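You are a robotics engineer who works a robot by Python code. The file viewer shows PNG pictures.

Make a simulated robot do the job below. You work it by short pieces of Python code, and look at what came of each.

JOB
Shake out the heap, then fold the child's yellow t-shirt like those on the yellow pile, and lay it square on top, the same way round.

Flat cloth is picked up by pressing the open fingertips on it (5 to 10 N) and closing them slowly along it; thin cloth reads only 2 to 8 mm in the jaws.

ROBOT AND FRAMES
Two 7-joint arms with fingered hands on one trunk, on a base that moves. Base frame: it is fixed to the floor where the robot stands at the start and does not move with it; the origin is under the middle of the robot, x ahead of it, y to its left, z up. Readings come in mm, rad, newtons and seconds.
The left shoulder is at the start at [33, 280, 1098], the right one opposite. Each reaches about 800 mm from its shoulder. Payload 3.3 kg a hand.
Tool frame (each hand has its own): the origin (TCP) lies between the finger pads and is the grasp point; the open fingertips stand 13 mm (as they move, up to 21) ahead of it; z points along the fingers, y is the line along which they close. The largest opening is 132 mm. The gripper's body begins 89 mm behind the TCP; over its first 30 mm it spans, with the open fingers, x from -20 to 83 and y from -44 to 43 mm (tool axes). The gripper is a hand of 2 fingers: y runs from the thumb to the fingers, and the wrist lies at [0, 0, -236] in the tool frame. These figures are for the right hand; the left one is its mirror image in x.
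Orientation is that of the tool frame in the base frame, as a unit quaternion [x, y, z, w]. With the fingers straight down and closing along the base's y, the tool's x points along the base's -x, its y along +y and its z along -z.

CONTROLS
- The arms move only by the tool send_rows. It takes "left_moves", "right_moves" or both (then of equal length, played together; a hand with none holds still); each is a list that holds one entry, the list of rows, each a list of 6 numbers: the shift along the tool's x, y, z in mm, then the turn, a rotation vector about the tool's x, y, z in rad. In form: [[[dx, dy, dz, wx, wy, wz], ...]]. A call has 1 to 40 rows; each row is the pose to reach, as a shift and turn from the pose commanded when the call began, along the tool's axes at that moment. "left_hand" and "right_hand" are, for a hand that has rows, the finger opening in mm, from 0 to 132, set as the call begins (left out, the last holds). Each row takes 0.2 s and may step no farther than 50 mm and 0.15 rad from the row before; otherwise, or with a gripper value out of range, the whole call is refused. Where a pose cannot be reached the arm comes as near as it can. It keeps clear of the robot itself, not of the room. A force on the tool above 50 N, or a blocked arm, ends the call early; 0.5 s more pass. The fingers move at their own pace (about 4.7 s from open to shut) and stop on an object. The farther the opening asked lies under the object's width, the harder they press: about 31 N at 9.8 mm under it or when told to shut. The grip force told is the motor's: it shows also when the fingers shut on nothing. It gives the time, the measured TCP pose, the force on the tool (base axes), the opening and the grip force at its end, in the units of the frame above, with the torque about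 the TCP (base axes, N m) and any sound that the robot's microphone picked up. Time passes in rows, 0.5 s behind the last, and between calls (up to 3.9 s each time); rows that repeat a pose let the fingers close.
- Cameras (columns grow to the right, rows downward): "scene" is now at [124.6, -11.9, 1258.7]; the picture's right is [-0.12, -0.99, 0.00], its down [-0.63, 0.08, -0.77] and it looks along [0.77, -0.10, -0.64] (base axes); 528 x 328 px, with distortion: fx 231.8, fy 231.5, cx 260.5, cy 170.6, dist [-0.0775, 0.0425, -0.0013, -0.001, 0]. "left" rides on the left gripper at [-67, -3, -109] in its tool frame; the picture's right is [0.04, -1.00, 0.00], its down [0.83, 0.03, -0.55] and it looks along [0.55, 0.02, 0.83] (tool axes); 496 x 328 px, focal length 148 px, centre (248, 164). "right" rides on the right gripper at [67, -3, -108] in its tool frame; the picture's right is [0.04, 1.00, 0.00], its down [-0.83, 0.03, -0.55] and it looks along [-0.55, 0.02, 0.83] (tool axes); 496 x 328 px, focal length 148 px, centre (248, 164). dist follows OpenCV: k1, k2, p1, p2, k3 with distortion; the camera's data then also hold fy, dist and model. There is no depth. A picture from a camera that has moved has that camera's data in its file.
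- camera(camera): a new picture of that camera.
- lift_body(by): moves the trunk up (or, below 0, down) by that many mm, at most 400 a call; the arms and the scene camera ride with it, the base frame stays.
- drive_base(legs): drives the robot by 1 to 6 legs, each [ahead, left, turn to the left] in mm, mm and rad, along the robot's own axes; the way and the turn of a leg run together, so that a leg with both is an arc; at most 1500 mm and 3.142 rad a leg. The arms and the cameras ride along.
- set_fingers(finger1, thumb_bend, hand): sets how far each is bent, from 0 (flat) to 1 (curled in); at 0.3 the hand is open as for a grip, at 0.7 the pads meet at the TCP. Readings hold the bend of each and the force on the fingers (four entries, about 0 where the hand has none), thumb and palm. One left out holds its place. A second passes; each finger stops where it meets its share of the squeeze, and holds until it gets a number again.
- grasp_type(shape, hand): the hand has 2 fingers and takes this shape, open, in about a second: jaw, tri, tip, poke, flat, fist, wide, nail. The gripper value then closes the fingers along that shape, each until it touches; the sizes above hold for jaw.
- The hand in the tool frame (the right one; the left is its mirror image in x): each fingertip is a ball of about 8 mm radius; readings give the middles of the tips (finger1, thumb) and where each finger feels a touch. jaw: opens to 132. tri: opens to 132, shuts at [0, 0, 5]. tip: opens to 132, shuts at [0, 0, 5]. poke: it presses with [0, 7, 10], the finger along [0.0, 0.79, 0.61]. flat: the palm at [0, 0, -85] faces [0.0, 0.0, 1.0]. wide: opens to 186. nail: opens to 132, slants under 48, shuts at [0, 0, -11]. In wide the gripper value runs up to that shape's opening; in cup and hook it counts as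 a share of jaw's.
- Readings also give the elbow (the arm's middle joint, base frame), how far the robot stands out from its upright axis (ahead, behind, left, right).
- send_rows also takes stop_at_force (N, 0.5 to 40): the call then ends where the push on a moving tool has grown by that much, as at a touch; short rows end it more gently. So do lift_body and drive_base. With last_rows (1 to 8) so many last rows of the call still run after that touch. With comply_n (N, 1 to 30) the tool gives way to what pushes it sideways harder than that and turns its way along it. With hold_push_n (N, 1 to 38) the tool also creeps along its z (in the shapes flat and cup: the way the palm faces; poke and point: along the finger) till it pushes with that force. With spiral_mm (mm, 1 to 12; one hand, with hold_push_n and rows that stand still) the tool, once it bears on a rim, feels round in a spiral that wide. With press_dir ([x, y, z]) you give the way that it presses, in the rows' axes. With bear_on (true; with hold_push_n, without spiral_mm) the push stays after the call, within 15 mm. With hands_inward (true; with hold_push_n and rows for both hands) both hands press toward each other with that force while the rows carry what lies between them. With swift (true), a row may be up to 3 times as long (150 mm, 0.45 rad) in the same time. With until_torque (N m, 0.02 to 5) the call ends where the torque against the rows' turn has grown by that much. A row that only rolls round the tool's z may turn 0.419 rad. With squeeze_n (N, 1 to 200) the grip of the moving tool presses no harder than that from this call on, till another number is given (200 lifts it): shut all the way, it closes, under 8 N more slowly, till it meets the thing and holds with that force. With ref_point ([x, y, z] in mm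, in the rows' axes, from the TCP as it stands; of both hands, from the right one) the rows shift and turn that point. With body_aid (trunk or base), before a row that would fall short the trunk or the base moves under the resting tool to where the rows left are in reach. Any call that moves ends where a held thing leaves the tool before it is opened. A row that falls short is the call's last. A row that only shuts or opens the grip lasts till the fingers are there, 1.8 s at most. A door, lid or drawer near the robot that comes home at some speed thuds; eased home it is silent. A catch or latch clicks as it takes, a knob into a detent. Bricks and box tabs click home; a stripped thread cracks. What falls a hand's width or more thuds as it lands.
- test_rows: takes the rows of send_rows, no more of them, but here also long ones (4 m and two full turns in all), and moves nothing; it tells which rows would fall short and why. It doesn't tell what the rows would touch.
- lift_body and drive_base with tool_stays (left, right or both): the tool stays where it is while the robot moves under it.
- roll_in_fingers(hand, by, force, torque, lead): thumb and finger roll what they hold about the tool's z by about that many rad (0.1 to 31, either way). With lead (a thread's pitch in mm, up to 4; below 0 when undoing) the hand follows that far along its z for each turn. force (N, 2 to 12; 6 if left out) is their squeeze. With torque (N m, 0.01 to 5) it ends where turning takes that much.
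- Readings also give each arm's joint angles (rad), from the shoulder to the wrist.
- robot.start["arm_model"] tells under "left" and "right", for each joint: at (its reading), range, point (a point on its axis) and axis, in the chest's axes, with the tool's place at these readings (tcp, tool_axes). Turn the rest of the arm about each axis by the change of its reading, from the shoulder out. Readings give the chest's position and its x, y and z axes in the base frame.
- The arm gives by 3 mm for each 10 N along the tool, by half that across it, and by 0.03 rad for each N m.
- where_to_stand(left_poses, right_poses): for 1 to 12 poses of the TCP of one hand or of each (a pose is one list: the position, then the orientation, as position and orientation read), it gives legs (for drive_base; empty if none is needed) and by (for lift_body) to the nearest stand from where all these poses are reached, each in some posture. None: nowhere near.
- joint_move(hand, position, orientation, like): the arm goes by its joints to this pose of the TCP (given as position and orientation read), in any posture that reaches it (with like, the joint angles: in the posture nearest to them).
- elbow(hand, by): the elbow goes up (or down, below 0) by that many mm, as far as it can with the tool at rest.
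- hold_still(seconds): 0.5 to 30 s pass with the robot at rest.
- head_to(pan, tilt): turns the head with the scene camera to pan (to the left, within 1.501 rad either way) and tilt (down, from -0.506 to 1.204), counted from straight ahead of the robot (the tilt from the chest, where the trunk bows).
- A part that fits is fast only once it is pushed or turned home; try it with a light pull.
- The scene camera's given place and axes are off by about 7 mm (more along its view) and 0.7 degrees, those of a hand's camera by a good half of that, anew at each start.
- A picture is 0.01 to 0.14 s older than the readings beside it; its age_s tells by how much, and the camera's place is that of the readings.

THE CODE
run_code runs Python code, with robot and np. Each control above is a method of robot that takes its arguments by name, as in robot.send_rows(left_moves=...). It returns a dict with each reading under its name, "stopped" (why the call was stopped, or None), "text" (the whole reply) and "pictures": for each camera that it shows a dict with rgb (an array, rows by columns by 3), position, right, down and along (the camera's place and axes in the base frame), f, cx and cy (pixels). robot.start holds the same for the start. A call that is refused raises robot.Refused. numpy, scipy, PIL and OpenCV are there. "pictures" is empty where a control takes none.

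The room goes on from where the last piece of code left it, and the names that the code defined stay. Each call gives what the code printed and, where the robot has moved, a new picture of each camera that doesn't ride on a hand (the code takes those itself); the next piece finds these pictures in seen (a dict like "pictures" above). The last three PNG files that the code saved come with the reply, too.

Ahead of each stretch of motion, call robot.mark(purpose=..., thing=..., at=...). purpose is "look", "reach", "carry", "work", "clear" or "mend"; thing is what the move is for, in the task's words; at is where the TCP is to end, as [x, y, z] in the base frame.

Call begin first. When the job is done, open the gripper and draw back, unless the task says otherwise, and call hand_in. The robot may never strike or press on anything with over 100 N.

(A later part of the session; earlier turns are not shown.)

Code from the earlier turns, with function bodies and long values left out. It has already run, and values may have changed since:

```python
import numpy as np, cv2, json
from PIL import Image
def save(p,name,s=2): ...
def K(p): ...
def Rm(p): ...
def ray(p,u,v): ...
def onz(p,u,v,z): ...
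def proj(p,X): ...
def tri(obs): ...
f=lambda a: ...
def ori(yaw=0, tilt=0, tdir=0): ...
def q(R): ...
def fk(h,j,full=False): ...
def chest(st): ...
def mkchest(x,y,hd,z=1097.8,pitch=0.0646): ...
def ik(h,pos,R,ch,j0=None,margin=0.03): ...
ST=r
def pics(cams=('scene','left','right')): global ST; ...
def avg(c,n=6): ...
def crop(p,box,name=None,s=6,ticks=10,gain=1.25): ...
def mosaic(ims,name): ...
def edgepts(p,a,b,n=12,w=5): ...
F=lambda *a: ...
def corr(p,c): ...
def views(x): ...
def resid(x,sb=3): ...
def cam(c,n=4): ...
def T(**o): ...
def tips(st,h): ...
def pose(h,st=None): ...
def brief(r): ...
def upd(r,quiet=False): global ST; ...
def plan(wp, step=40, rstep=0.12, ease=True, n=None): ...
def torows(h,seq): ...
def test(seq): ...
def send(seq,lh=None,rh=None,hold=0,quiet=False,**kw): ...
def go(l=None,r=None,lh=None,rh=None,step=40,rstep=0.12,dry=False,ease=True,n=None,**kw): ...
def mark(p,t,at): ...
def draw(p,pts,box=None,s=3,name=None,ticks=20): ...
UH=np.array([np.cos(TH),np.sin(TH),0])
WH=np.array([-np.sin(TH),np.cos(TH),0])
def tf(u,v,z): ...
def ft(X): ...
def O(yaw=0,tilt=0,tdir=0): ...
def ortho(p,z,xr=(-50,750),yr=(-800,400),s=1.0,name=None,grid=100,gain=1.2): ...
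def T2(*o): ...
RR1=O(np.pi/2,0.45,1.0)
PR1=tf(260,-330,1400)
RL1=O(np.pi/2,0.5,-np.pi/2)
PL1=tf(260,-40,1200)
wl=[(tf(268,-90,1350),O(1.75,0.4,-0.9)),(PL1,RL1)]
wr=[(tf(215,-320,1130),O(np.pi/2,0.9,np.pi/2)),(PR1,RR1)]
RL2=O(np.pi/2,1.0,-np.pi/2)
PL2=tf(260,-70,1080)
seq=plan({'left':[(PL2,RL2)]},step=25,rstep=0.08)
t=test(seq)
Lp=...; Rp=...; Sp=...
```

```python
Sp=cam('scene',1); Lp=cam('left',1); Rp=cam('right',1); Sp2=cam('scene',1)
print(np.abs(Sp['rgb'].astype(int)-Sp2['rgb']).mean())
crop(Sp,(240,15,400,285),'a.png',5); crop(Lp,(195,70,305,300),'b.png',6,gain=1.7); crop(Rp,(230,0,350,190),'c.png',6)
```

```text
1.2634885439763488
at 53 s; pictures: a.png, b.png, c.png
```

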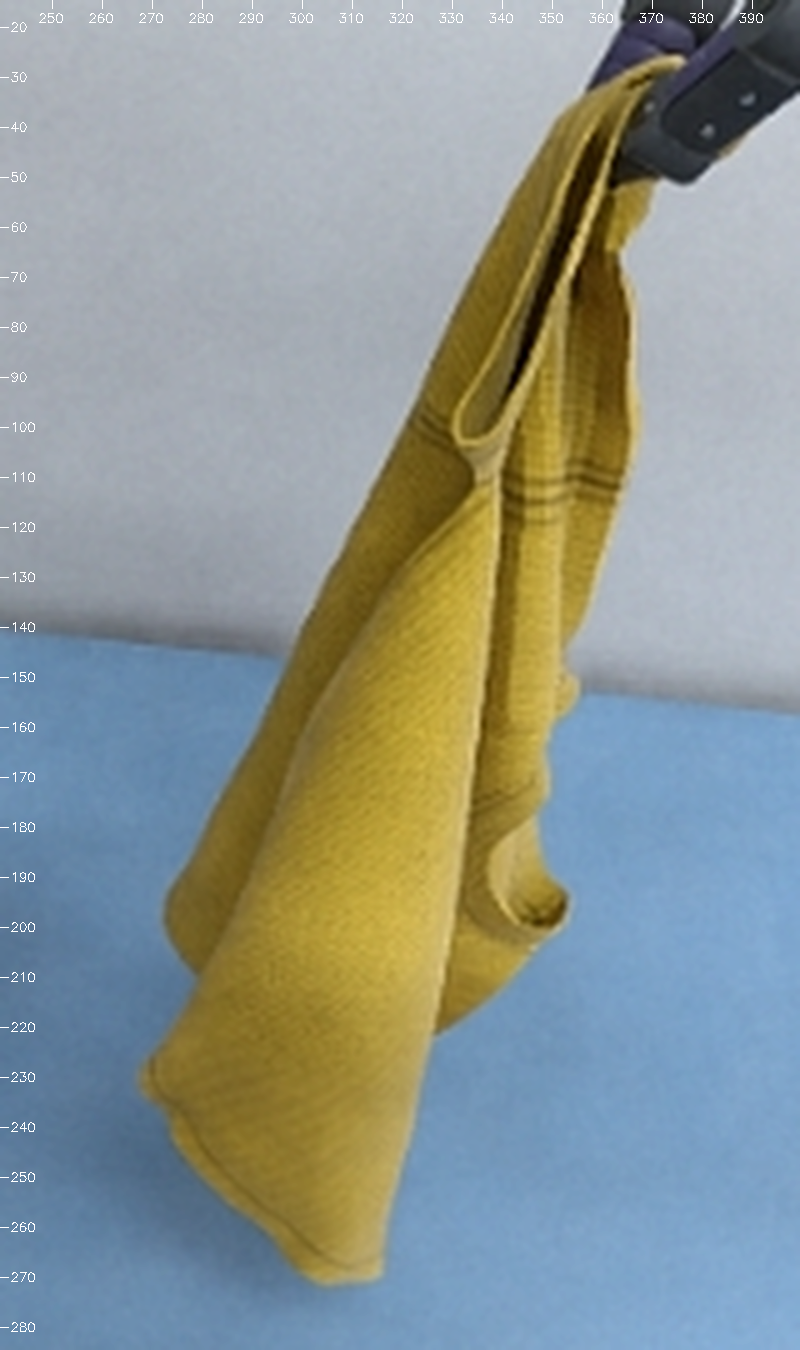

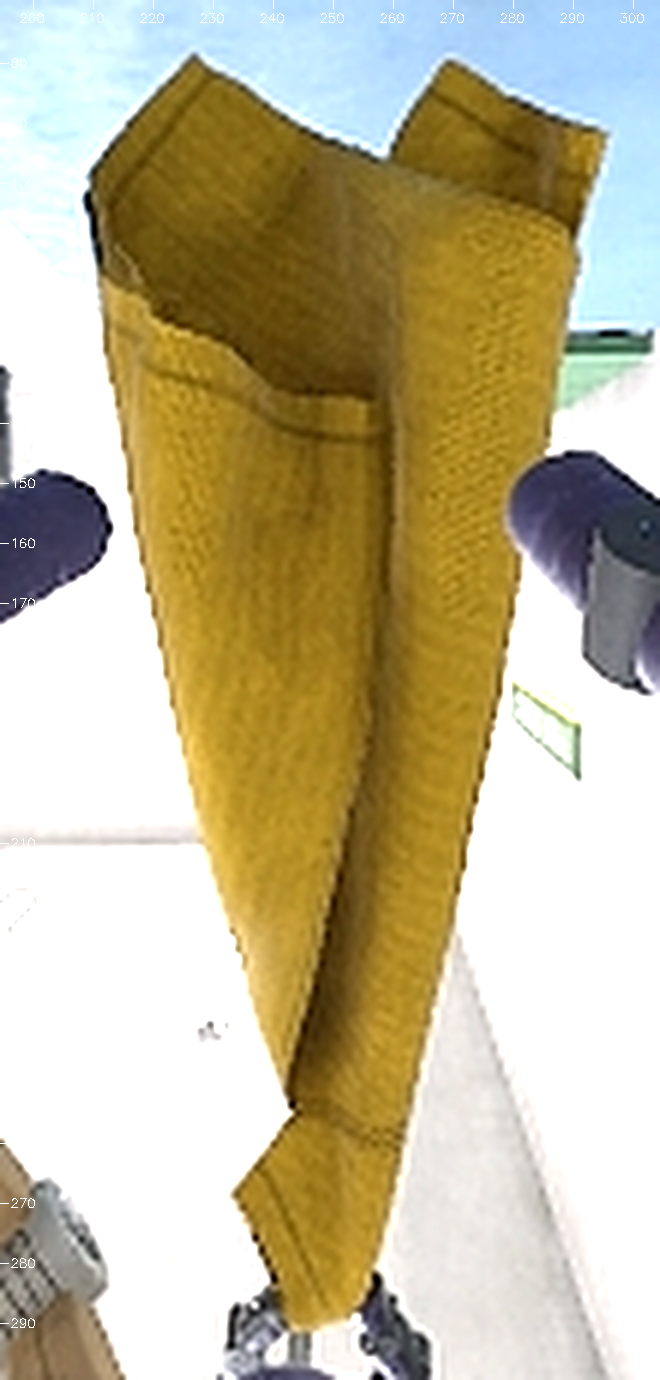

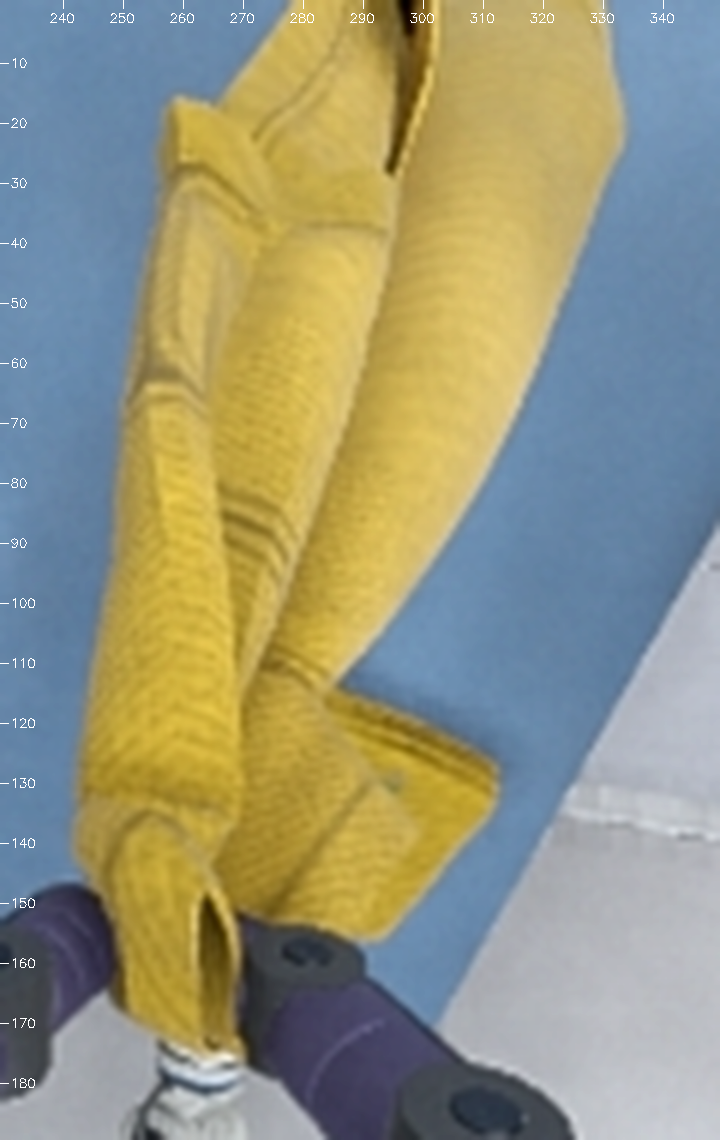

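```python
def epi(pa,uv,pb,zs=np.arange(120,900,4)):
    r=ray(pa,*uv); X=np.array(pa['position'])+zs[:,None]*r; return X,proj(pb,X)
box=(240,140,400,285); s=8; im=crop(Sp,box,s=s)
Lpts=[(227,79),(209,102),(211,116),(219,120),(234,129),(240,135),(257,136),(290,111),(296,92),(269,79),(244,255)]
for i,uv in enumerate(Lpts):
    X,e=epi(Lp,uv,Sp,np.arange(150,520,10))
    P_=((e-box[:2]+.5)*s).astype(np.int32); cv2.polylines(im,[P_],False,(255,0,255),1)
    k=np.where((e[:,0]>245)&(e[:,0]<395))[0]
    if len(k): cv2.putText(im,str(i),tuple(int(a) for a in P_[k[0]]),0,0.6,(255,255,255),2)
Image.fromarray(im).save('a.png')
```

```text
at 53 s; pictures: a.png
```

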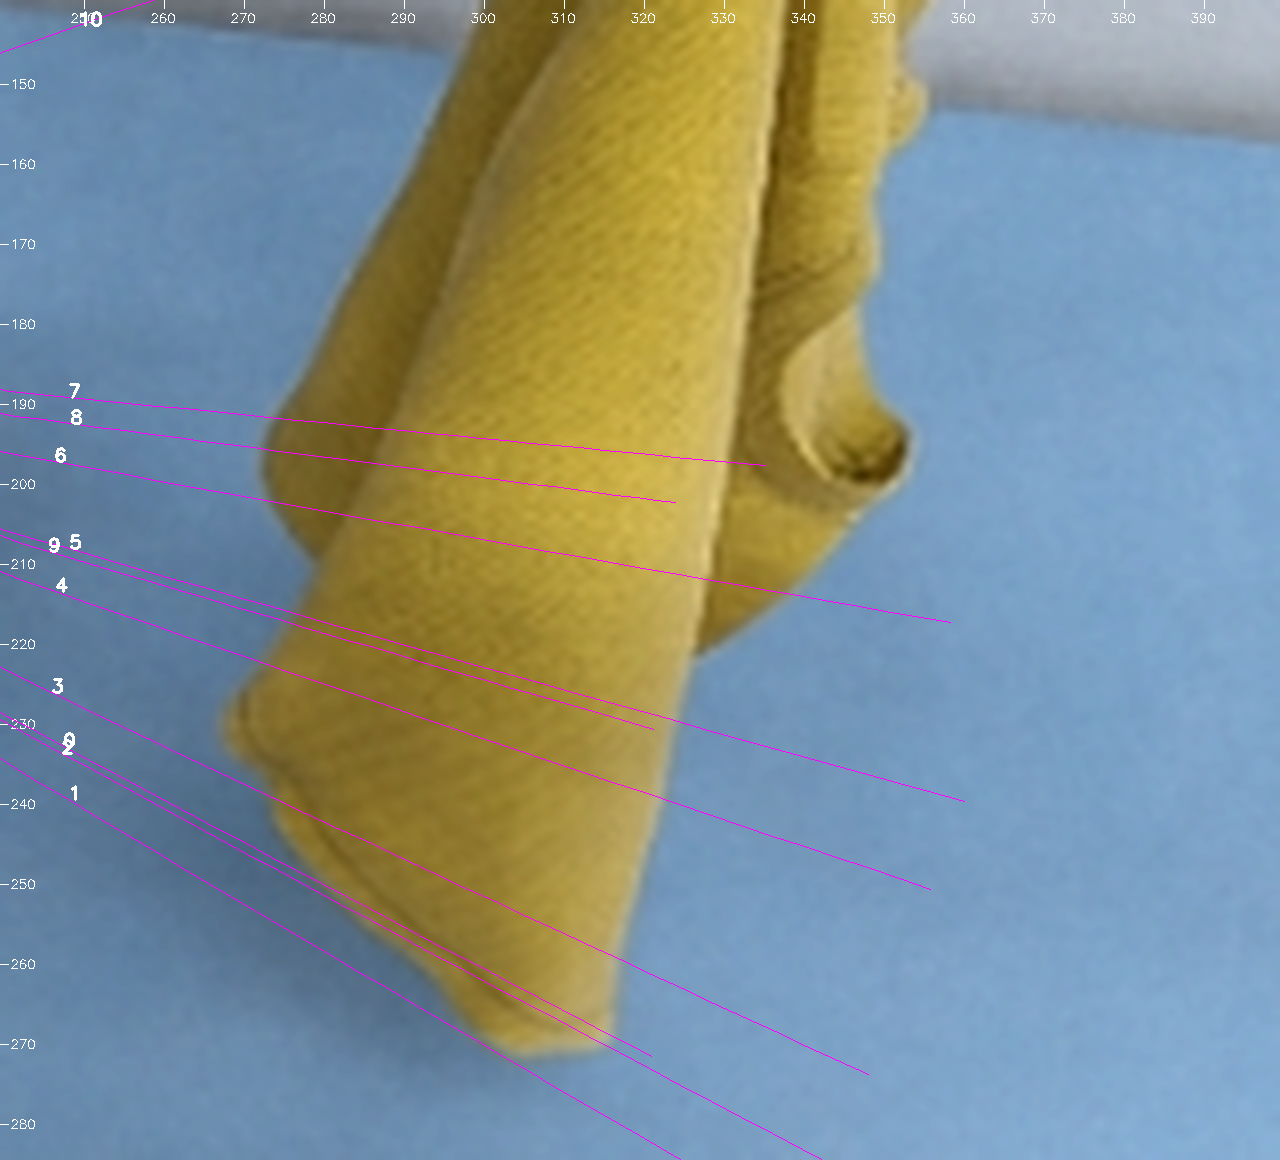

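```python
A,e=tri([(Lp,244,255),(Sp,337,111),(Rp,284,113)]); print('armpit',ft(A),e)
for l,s_ in [((209,102),(302,271)),((211,116),(279,249)),((219,120),(274,239)),((226,125),(267.5,230)),((290,111),(274,192)),((233,268),(333,103))]:
    X,e=tri([(Lp,)+l,(Sp,)+s_]); print(l,ft(X),e,round(np.linalg.norm(X-A)))
for l in [(234,129),(240,135),(257,136),(227,79)]:
    X,e=epi(Lp,l,Sp,np.arange(280,460,25))
    print(l)
    for x,uv in zip(X,e): print('   ',ft(x),uv.round(),round(np.linalg.norm(x-A)))
```

```text
armpit [ 237.8 -314.4 1315.6] [1.5, 3.1, 4.4]
(209, 102) [ 160.3 -322.8  927.7] [0.3, 0.3] 396
(211, 116) [ 181.6 -261.2  983.4] [1.8, 1.8] 341
(219, 120) [ 199.8 -247.8  995.6] [0.4, 0.4] 329
(226, 125) [ 214.8 -231.2 1009.5] [1.4, 1.4] 318
(290, 111) [ 339.6 -232.8  986.6] [0.3, 0.3] 354
(233, 268) [ 213.2 -300.1 1341.2] [2.1, 2.1] 38
(234, 129)
    [ 232.7 -217.5 1021.4] [263. 219.] 310
    [ 230.2 -241.8 1016. ] [273. 223.] 308
    [ 227.7 -266.1 1010.6] [284. 226.] 309
    [ 225.1 -290.3 1005.1] [294. 230.] 312
    [ 222.6 -314.6  999.7] [304. 233.] 316
    [ 220.  -338.9  994.3] [314. 237.] 323
    [ 217.5 -363.2  988.8] [324. 240.] 331
    [ 215.  -387.4  983.4] [334. 243.] 341
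(240, 135)
    [ 243.3 -220.6 1032.2] [265. 213.] 299
    [ 241.7 -245.2 1027.7] [276. 216.] 296
    [ 240.1 -269.7 1023.2] [286. 219.] 296
    [ 238.5 -294.2 1018.7] [296. 222.] 298
    [ 236.9 -318.8 1014.3] [307. 225.] 301
    [ 235.3 -343.3 1009.8] [317. 228.] 307
    [ 233.7 -367.9 1005.3] [328. 231.] 315
    [ 232.1 -392.4 1000.8] [338. 233.] 324
(257, 136)
    [ 274.7 -221.3 1034.8] [267. 201.] 298
    [ 276.  -245.9 1030.6] [277. 203.] 296
    [ 277.2 -270.5 1026.3] [288. 205.] 295
    [ 278.4 -295.2 1022.1] [298. 207.] 297
    [ 279.6 -319.8 1017.9] [308. 208.] 301
    [ 280.8 -344.4 1013.6] [318. 210.] 306
    [ 282.  -369.  1009.4] [328. 212.] 314
    [ 283.2 -393.6 1005.1] [337. 214.] 324
(227, 79)
    [ 226.7 -188.1  946.5] [251. 235.] 390
    [ 223.6 -209.8  934.4] [259. 239.] 396
    [ 220.5 -231.4  922.3] [267. 243.] 402
    [ 217.4 -253.1  910.2] [275. 247.] 411
    [ 214.3 -274.7  898. ] [283. 252.] 420
    [ 211.3 -296.4  885.9] [290. 256.] 431
    [ 208.2 -318.   873.8] [298. 260.] 443
    [ 205.1 -339.7  861.7] [305. 263.] 456
at 53 s; pictures: none, as the robot has not moved
```

```python
def Rt(z,y):
    z=np.array(z,float);z/=np.linalg.norm(z);y=np.array(y,float);y-=z*(y@z);y/=np.linalg.norm(y)
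    M=np.array([UH,WH,[0,0,1.]]).T
    return M@np.array([np.cross(y,z),y,z]).T
RU=Rt([0.1,-1,1],[0,1,1])
for du,dv,dz,tl in [(-50,0,200,0.8),(-50,30,200,0.9),(-50,30,240,1.0),(-60,30,170,0.7)]:
    PR2=tf(260+du,-330+dv,1400+dz); RR2=O(np.pi/2,tl,1.0)
    G=tf(255+du,-252+dv,1045+dz); preU=G-RU[:,2]*80
    print(du,dv,dz,tl)
    go(l=[(preU,RU)],r=[(PR2,RR2)],dry=True)
    go(l=[(preU,RU),(G,RU),(tf(230,-110,1290),O(np.pi/2,1.2,-np.pi/2)),(tf(300,-80,1330),O(np.pi/2,0.7,-1.0))],dry=True,step=48,rstep=0.145)
```

```text
-50 0 200 0.8
TEST n=18: every row is in reach
left fingertips at the last pose, as now bent (base frame): [[626.0, -129.0, 1218.0], [630.0, -179.0, 1166.0]]
right fingertips at the last pose, as now bent (base frame): [[644.0, -282.0, 1592.0], [657.0, -283.0, 1598.0]]
TEST n=35: every row is in reach
left fingertips at the last pose, as now bent (base frame): [[689.0, -37.0, 1313.0], [755.0, -24.0, 1339.0]]
-50 30 200 0.9
TEST n=18: every row is in reach
left fingertips at the last pose, as now bent (base frame): [[624.0, -99.0, 1218.0], [628.0, -149.0, 1166.0]]
right fingertips at the last pose, as now bent (base frame): [[642.0, -251.0, 1592.0], [655.0, -253.0, 1599.0]]
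TEST n=35: every row is in reach
left fingertips at the last pose, as now bent (base frame): [[689.0, -37.0, 1313.0], [755.0, -24.0, 1339.0]]
-50 30 240 1.0
TEST n=18: every row is in reach
left fingertips at the last pose, as now bent (base frame): [[624.0, -99.0, 1258.0], [628.0, -149.0, 1206.0]]
right fingertips at the last pose, as now bent (base frame): [[642.0, -250.0, 1632.0], [655.0, -253.0, 1640.0]]
TEST n=35: every row is in reach
left fingertips at the last pose, as now bent (base frame): [[689.0, -37.0, 1313.0], [755.0, -24.0, 1339.0]]
-60 30 170 0.7
TEST n=18: every row is in reach
left fingertips at the last pose, as now bent (base frame): [[615.0, -100.0, 1188.0], [618.0, -149.0, 1136.0]]
right fingertips at the last pose, as now bent (base frame): [[631.0, -253.0, 1562.0], [645.0, -254.0, 1568.0]]
TEST n=35: every row is in reach
left fingertips at the last pose, as now bent (base frame): [[689.0, -37.0, 1313.0], [755.0, -24.0, 1339.0]]
at 53 s; pictures: scene
```

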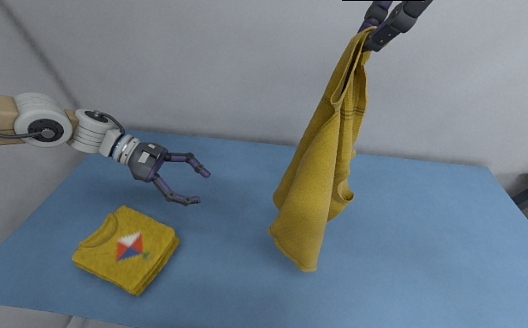

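```python
PR2=tf(210,-330,1600); RR2=O(np.pi/2,0.8,1.0)
G=tf(205,-252,1245); preU=G-RU[:,2]*100
seq=plan({'left':[(preU,RU)],'right':[(PR2,RR2)]})
t=test(seq)
if 'every row is in reach' in t['text']:
    mark('reach','hem corner of the t-shirt',G)
    r=send(seq); print(r['left_elbow'])
```

```text
TEST n=18: every row is in reach
left fingertips at the last pose, as now bent (base frame): [[624.0, -115.0, 1204.0], [627.0, -165.0, 1152.0]]
right fingertips at the last pose, as now bent (base frame): [[644.0, -282.0, 1592.0], [657.0, -283.0, 1598.0]]
t=58.1 stopped=None base=[292.2, -240.5, 0.089] chestz=1349
 left p=[624.2, -136.6, 1174.4] F=[0.5, -0.5, -0.5] gap=55.4 grip=0.0 j=[0.28, 0.43, -0.72, 1.44, -0.36, 1.25, 0.64]
 right p=[647.9, -286.5, 1599.3] F=[-0.6, 0.0, -0.9] gap=0.0 grip=30.5 j=[2.96, 0.3, -2.0, 1.15, -0.96, 1.19, -0.03]
 left joints allow a turn about the tool's z of: [4.887, -2.967]
 right joints allow a turn about the tool's z of: [3.491, -2.967]
[376.0, 155.0, 1093.0]
at 58 s; pictures: scene
```

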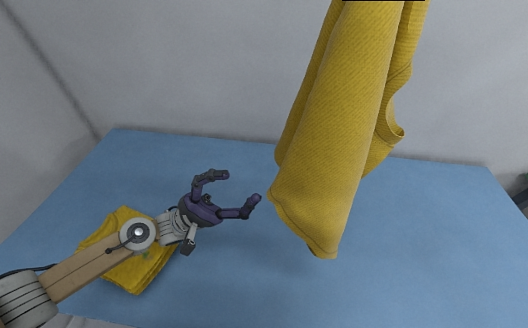

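```python
Sp=cam('scene',1); Lp=cam('left',1)
draw(Sp,[G],(200,0,440,300),4,'a.png'); draw(Lp,[G],None,3,'b.png')
```

```text
at 59 s; pictures: a.png, b.png
```

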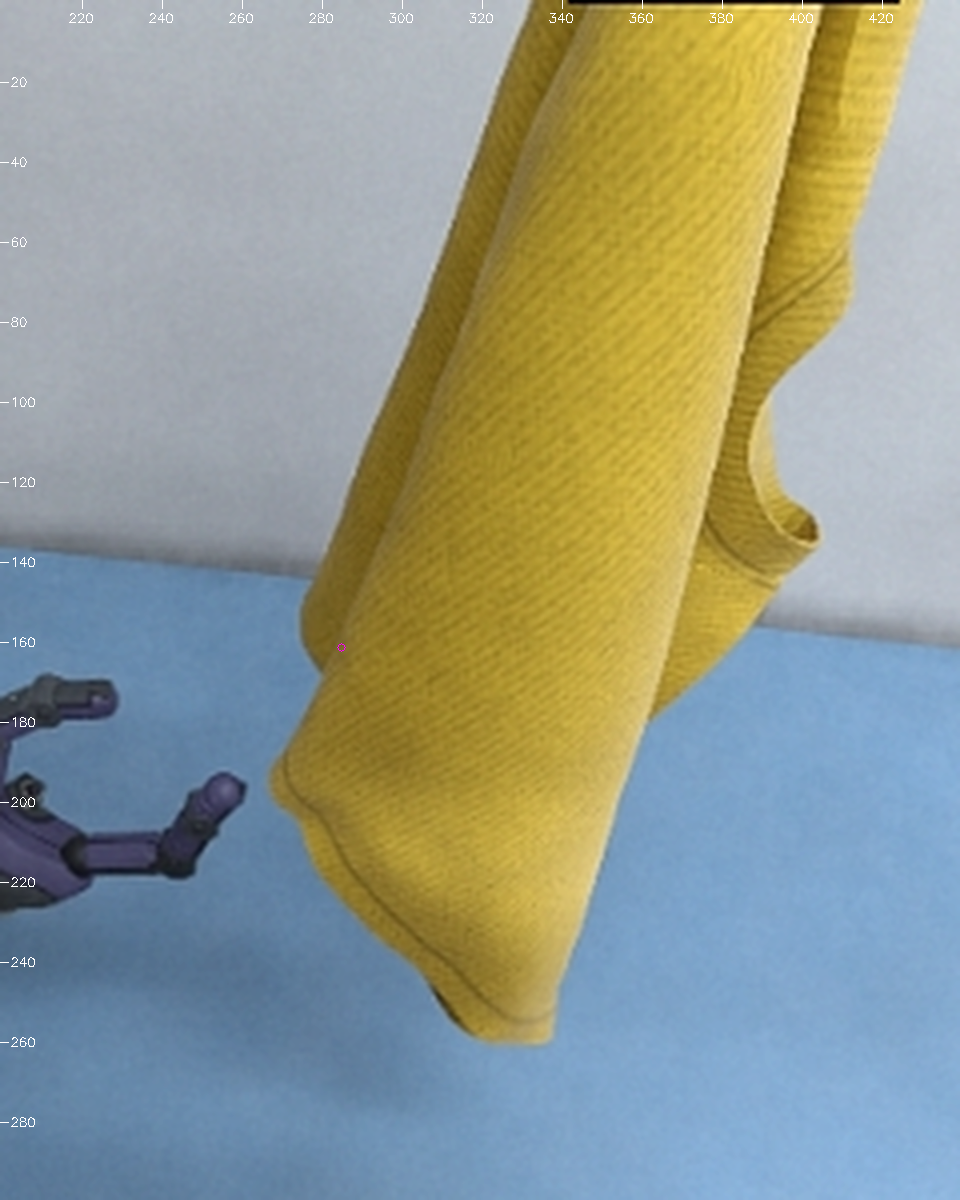

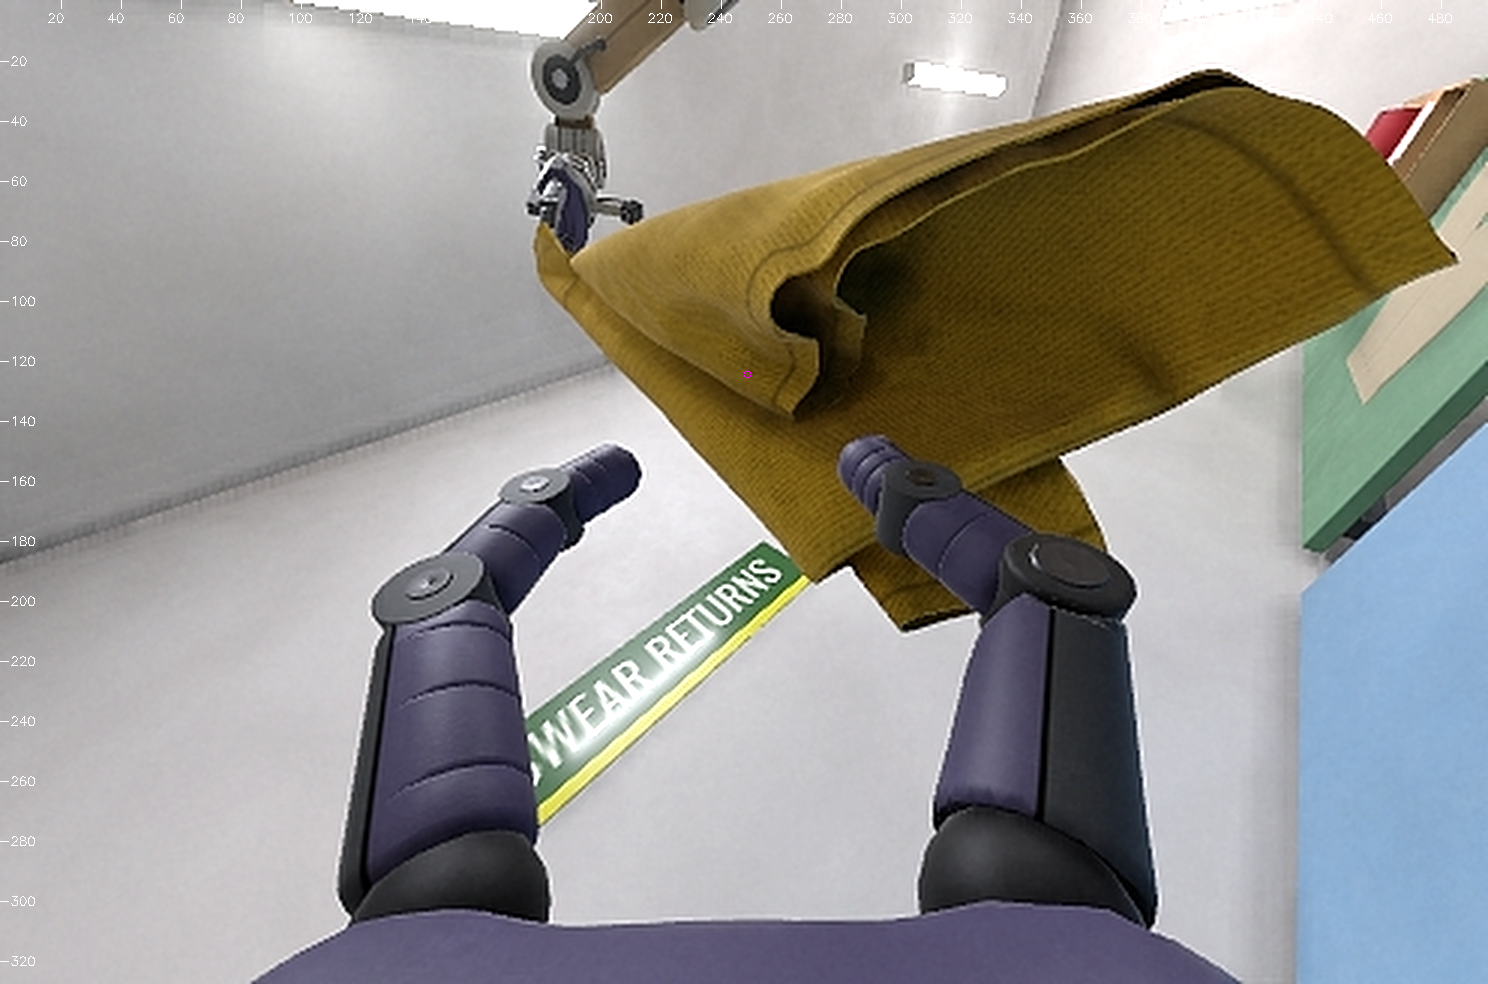

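```python
Lp=cam('left',3); Sp=cam('scene',3)
crop(Lp,(170,60,320,170),'a.png',9,gain=2.0)
print('ridge',T2((Sp,267.5,196),(Lp,257,101)))
print('near fold',T2((Sp,312,254),(Lp,403,23)))
print('bulge',T2((Sp,275,155),(Lp,272,194)))
Pr=pose('right')[0]
for uv in [(192,86),(265,138.5),(272.5,124),(271,113),(288,105),(286,122)]:
    X,e=epi(Lp,uv,Sp,np.arange(150,300,20) if uv[0]>200 else np.arange(420,520,20))
    print(uv,[ft(x).round().tolist() for x in X])
```

```text
ridge (array([ 163.8, -232.3, 1210.7]), [0.4, 0.4])
near fold (array([ 113.5, -312. , 1129.5]), [4.9, 4.9])
bulge (array([ 283.4, -231.4, 1180.2]), [1.2, 1.2])
(192, 86) [[183.0, -294.0, 1475.0], [186.0, -302.0, 1493.0], [189.0, -311.0, 1510.0], [192.0, -320.0, 1528.0], [195.0, -328.0, 1546.0]]
(265, 138.5) [[192.0, -215.0, 1185.0], [201.0, -229.0, 1196.0], [210.0, -242.0, 1207.0], [220.0, -256.0, 1218.0], [229.0, -270.0, 1229.0], [238.0, -284.0, 1240.0], [247.0, -298.0, 1251.0], [257.0, -312.0, 1262.0]]
(272.5, 124) [[179.0, -223.0, 1183.0], [187.0, -238.0, 1194.0], [194.0, -253.0, 1205.0], [202.0, -268.0, 1216.0], [209.0, -283.0, 1226.0], [217.0, -298.0, 1237.0], [224.0, -313.0, 1248.0], [232.0, -328.0, 1259.0]]
(271, 113) [[170.0, -225.0, 1187.0], [176.0, -240.0, 1198.0], [182.0, -255.0, 1209.0], [189.0, -271.0, 1221.0], [195.0, -286.0, 1232.0], [201.0, -301.0, 1244.0], [208.0, -316.0, 1255.0], [214.0, -332.0, 1266.0]]
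(288, 105) [[163.0, -235.0, 1176.0], [168.0, -252.0, 1185.0], [174.0, -268.0, 1195.0], [179.0, -285.0, 1205.0], [184.0, -301.0, 1215.0], [190.0, -318.0, 1225.0], [195.0, -334.0, 1235.0], [200.0, -351.0, 1245.0]]
(286, 122) [[177.0, -231.0, 1173.0], [184.0, -247.0, 1182.0], [192.0, -263.0, 1192.0], [199.0, -279.0, 1202.0], [206.0, -295.0, 1211.0], [213.0, -311.0, 1221.0], [220.0, -327.0, 1230.0], [228.0, -343.0, 1240.0]]
at 59 s; pictures: a.png
```

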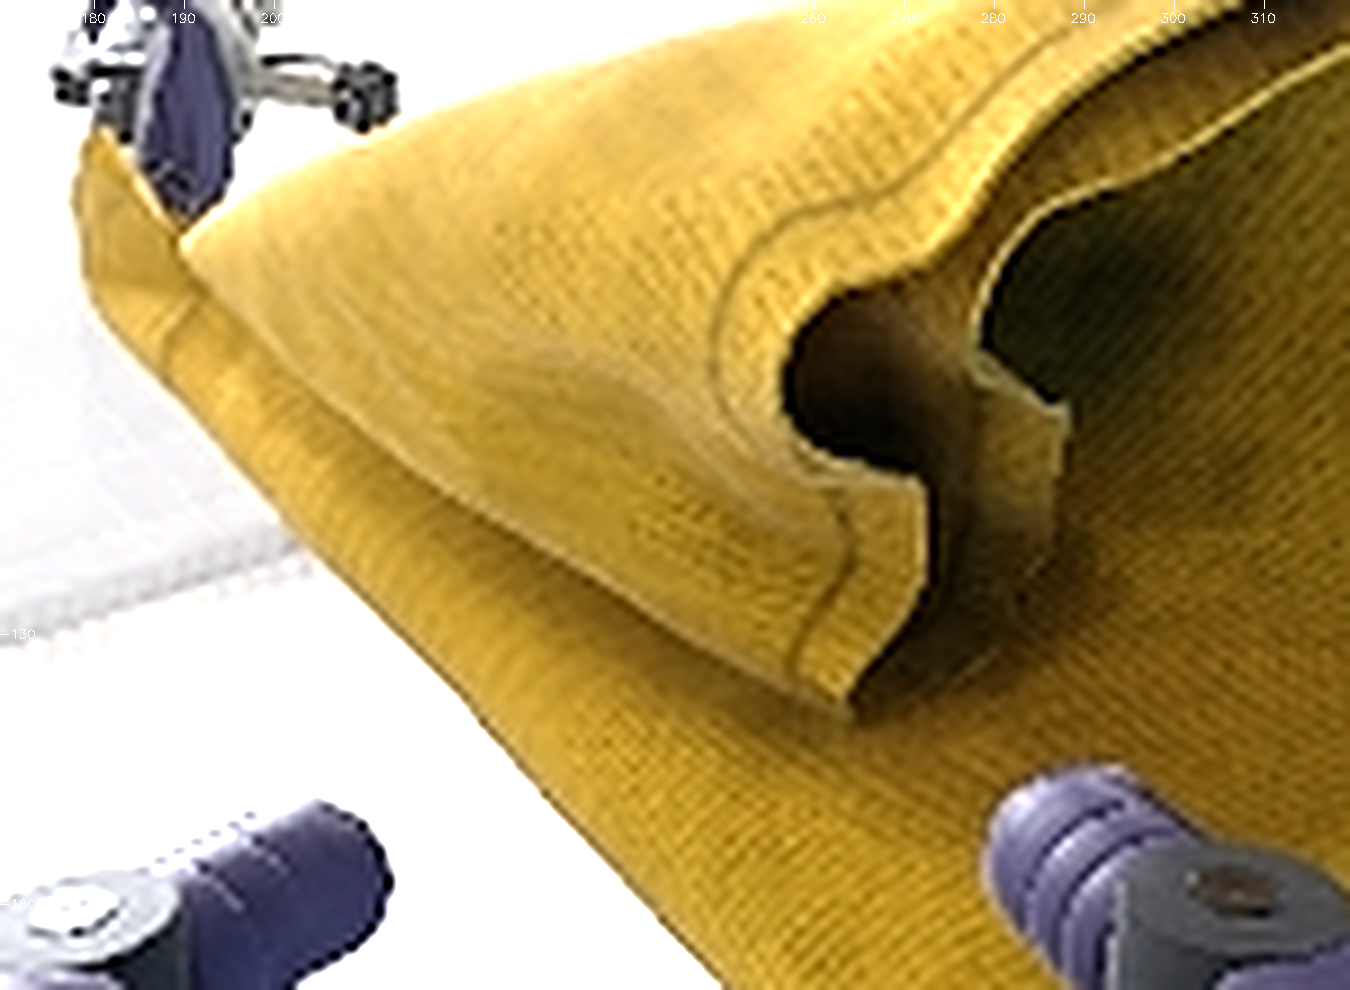

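```python
G=tf(210,-270,1243)
wl=[(G-RU[:,2]*55,RU),(G,RU)]
t=go(l=wl,dry=True,step=25)
if 'every row is in reach' in t['text']:
    mark('reach','hem corner of the t-shirt',G)
    r=go(l=wl,step=25)
    Lp=cam('left',2); Sp=cam('scene',1)
    crop(Lp,(150,60,370,250),'a.png',5,gain=1.8); draw(Sp,[G],(200,100,400,300),4,'b.png')
```

```text
TEST n=6: every row is in reach
left fingertips at the last pose, as now bent (base frame): [[645.0, -203.0, 1273.0], [648.0, -252.0, 1220.0]]
t=60.3 stopped=None base=[292.2, -240.4, 0.089] chestz=1348
 left p=[645.7, -224.3, 1243.7] F=[0.3, -0.3, -0.5] gap=55.4 grip=0.0 j=[0.36, 0.26, -0.77, 1.58, -0.26, 0.92, 0.71]
 right p=[648.0, -287.0, 1599.4] F=[-0.1, -0.1, -0.9] gap=0.0 grip=31.0 j=[2.96, 0.29, -2.0, 1.14, -0.96, 1.2, -0.03]
 left joints allow a turn about the tool's z of: [4.538, -2.793]
at 60 s; pictures: scene, a.png, b.png
```

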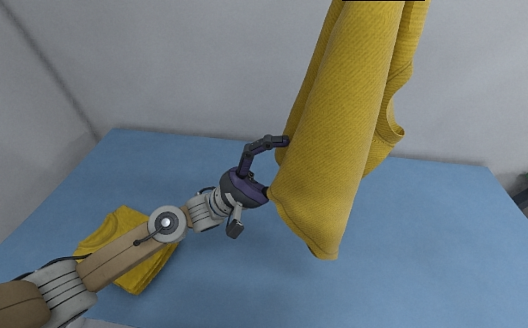

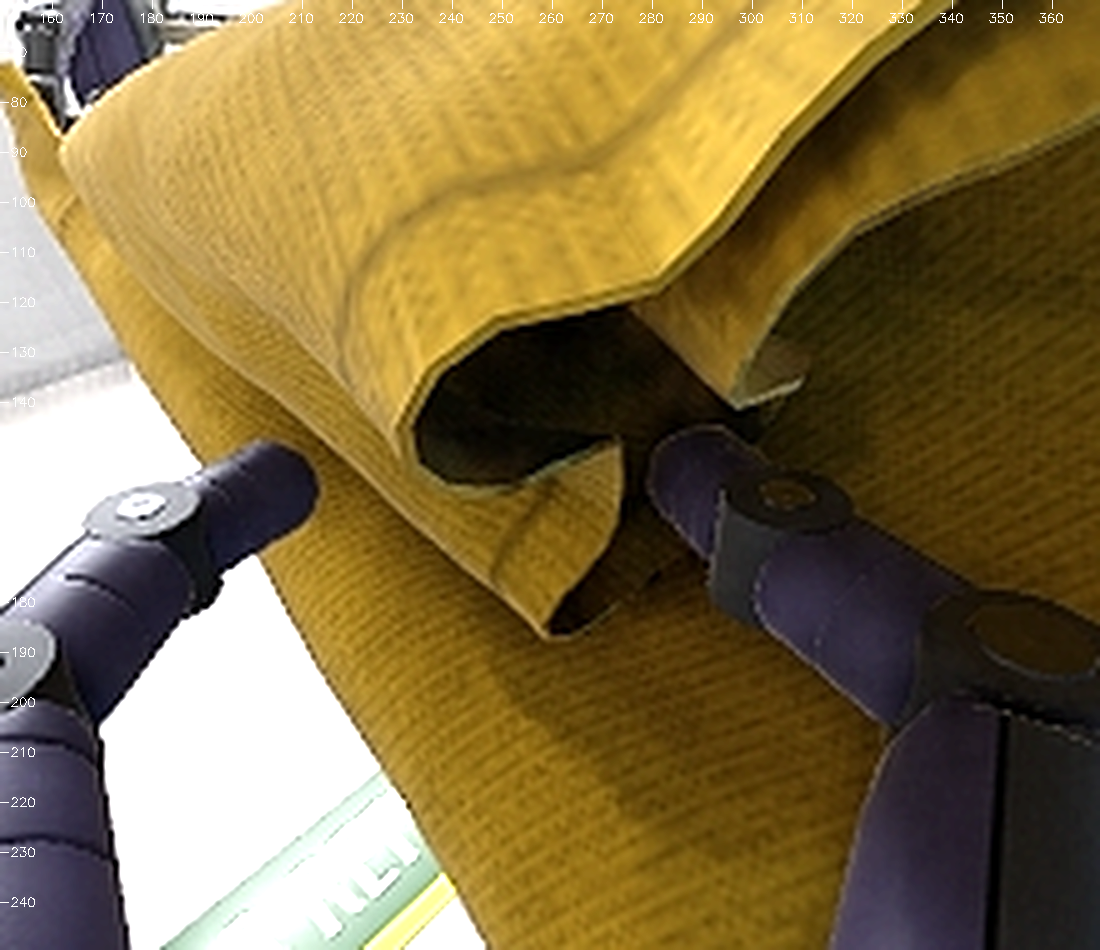

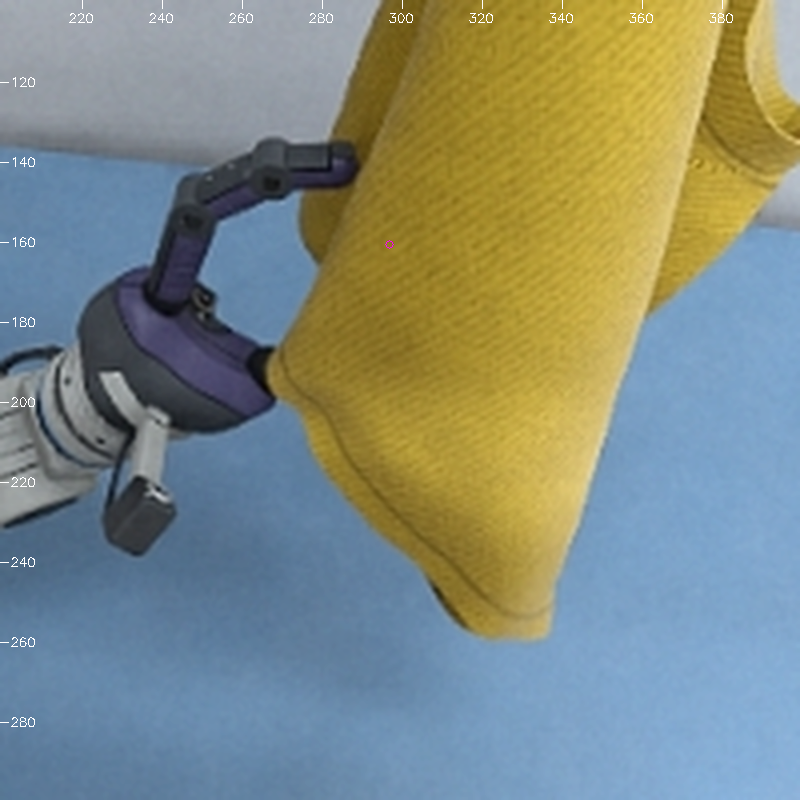

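```python
r=go(l=[(G,RU)],lh=0,n=1,hold=9)
Lp=cam('left',2); crop(Lp,(150,60,370,250),'a.png',5,gain=1.8)
```

```text
t=62.9 stopped=None base=[292.2, -240.5, 0.089] chestz=1348
 left p=[644.8, -223.9, 1242.2] F=[0.3, -0.3, -0.1] gap=0.0 grip=10.2 j=[0.35, 0.26, -0.77, 1.58, -0.26, 0.92, 0.72]
 right p=[648.0, -287.1, 1599.4] F=[-0.4, -0.2, -0.9] gap=0.0 grip=30.9 j=[2.96, 0.29, -2.0, 1.14, -0.96, 1.2, -0.03]
 left joints allow a turn about the tool's z of: [4.538, -2.793]
at 63 s; pictures: scene, a.png
```

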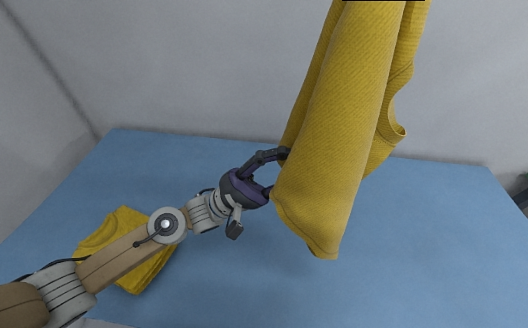

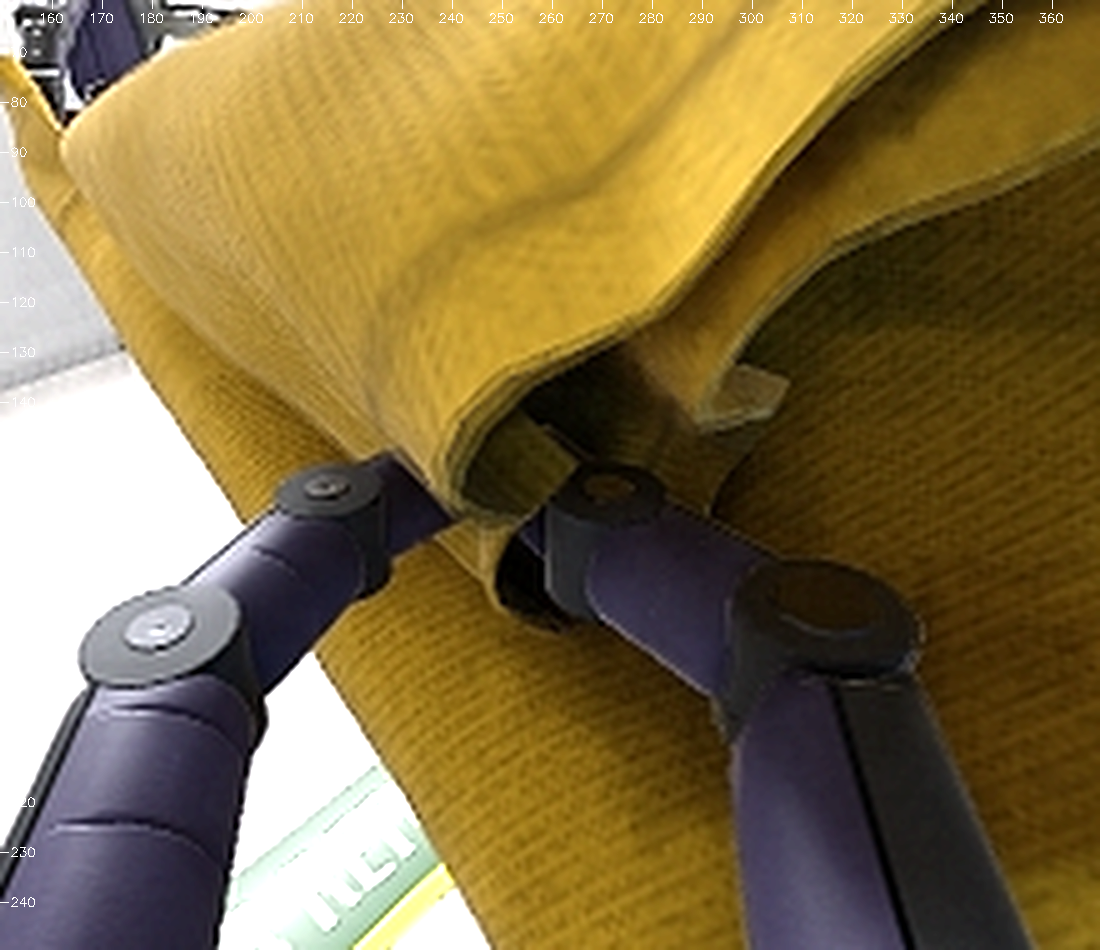

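```python
RL3=O(np.pi/2,0.9,-1.1); RR3=O(np.pi/2,0.6,0.6)
PL3=tf(330,-95,1300); PR3=tf(330,-432,1380)
wl=[(tf(220,-140,1260),Rt([0.15,-1,0.1],[-0.7,0,0.7])),(PL3,RL3)]; wr=[(tf(250,-385,1500),O(np.pi/2,0.7,0.9)),(PR3,RR3)]
seq=plan({'left':wl,'right':wr},rstep=0.14); t=test(seq)
print([round(np.linalg.norm(a[0]-b[0])) for a,b in zip(seq['left'],seq['right'])])
wl2=wl+[(tf(520,-95,1210),O(np.pi/2,1.05,-0.4)),(tf(115,-95,825),O(np.pi/2,0.45,-0.9))]
wr2=wr+[(tf(520,-432,1290),O(np.pi/2,1.05,0.15)),(tf(115,-432,900),O(np.pi/2,0.25,0.5))]
go(l=wl2,r=wr2,dry=True,step=49,rstep=0.149,ease=False)
```

```text
TEST n=19: every row is in reach
left fingertips at the last pose, as now bent (base frame): [[748.0, -47.0, 1294.0], [756.0, -42.0, 1300.0]]
right fingertips at the last pose, as now bent (base frame): [[774.0, -374.0, 1371.0], [787.0, -374.0, 1379.0]]
[358, 352, 347, 345, 344, 344, 344, 344, 344, 344, 345, 345, 346, 347, 348, 348, 348, 347, 346]
TEST n=34: every row is in reach
left fingertips at the last pose, as now bent (base frame): [[533.0, -57.0, 818.0], [541.0, -55.0, 824.0]]
right fingertips at the last pose, as now bent (base frame): [[559.0, -391.0, 891.0], [573.0, -390.0, 895.0]]
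at 66 s; pictures: scene
```

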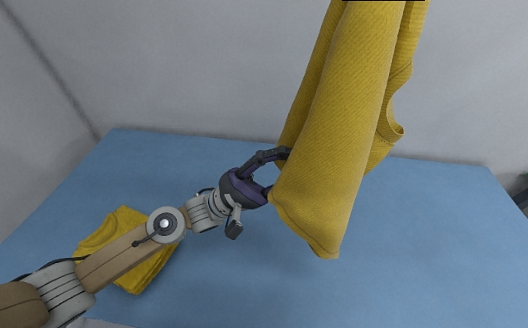

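```python
mark('work','spread the t-shirt',PL3)
r=send(seq)
Sp=cam('scene',1); Lp=cam('left',1); Rp=cam('right',1)
draw(Sp,[],(130,10,470,290),4,'a.png'); save(Lp,'b.png',2); save(Rp,'c.png',2)
```

```text
t=70.4 stopped=None base=[292.2, -240.5, 0.089] chestz=1348
 left p=[752.0, -40.8, 1300.7] F=[0.1, -0.8, -0.2] gap=0.0 grip=30.8 j=[1.66, 0.84, -1.03, 1.75, -1.25, 0.28, -0.5]
 right p=[777.1, -376.3, 1380.3] F=[-0.4, -0.1, -0.2] gap=0.0 grip=31.2 j=[2.62, 0.54, -2.02, 1.67, -1.03, 0.55, -0.25]
 left joints allow a turn about the tool's z of: [2.618, -3.491]
 right joints allow a turn about the tool's z of: [3.316, -2.967]
at 71 s; pictures: scene, a.png, b.png, c.png
```

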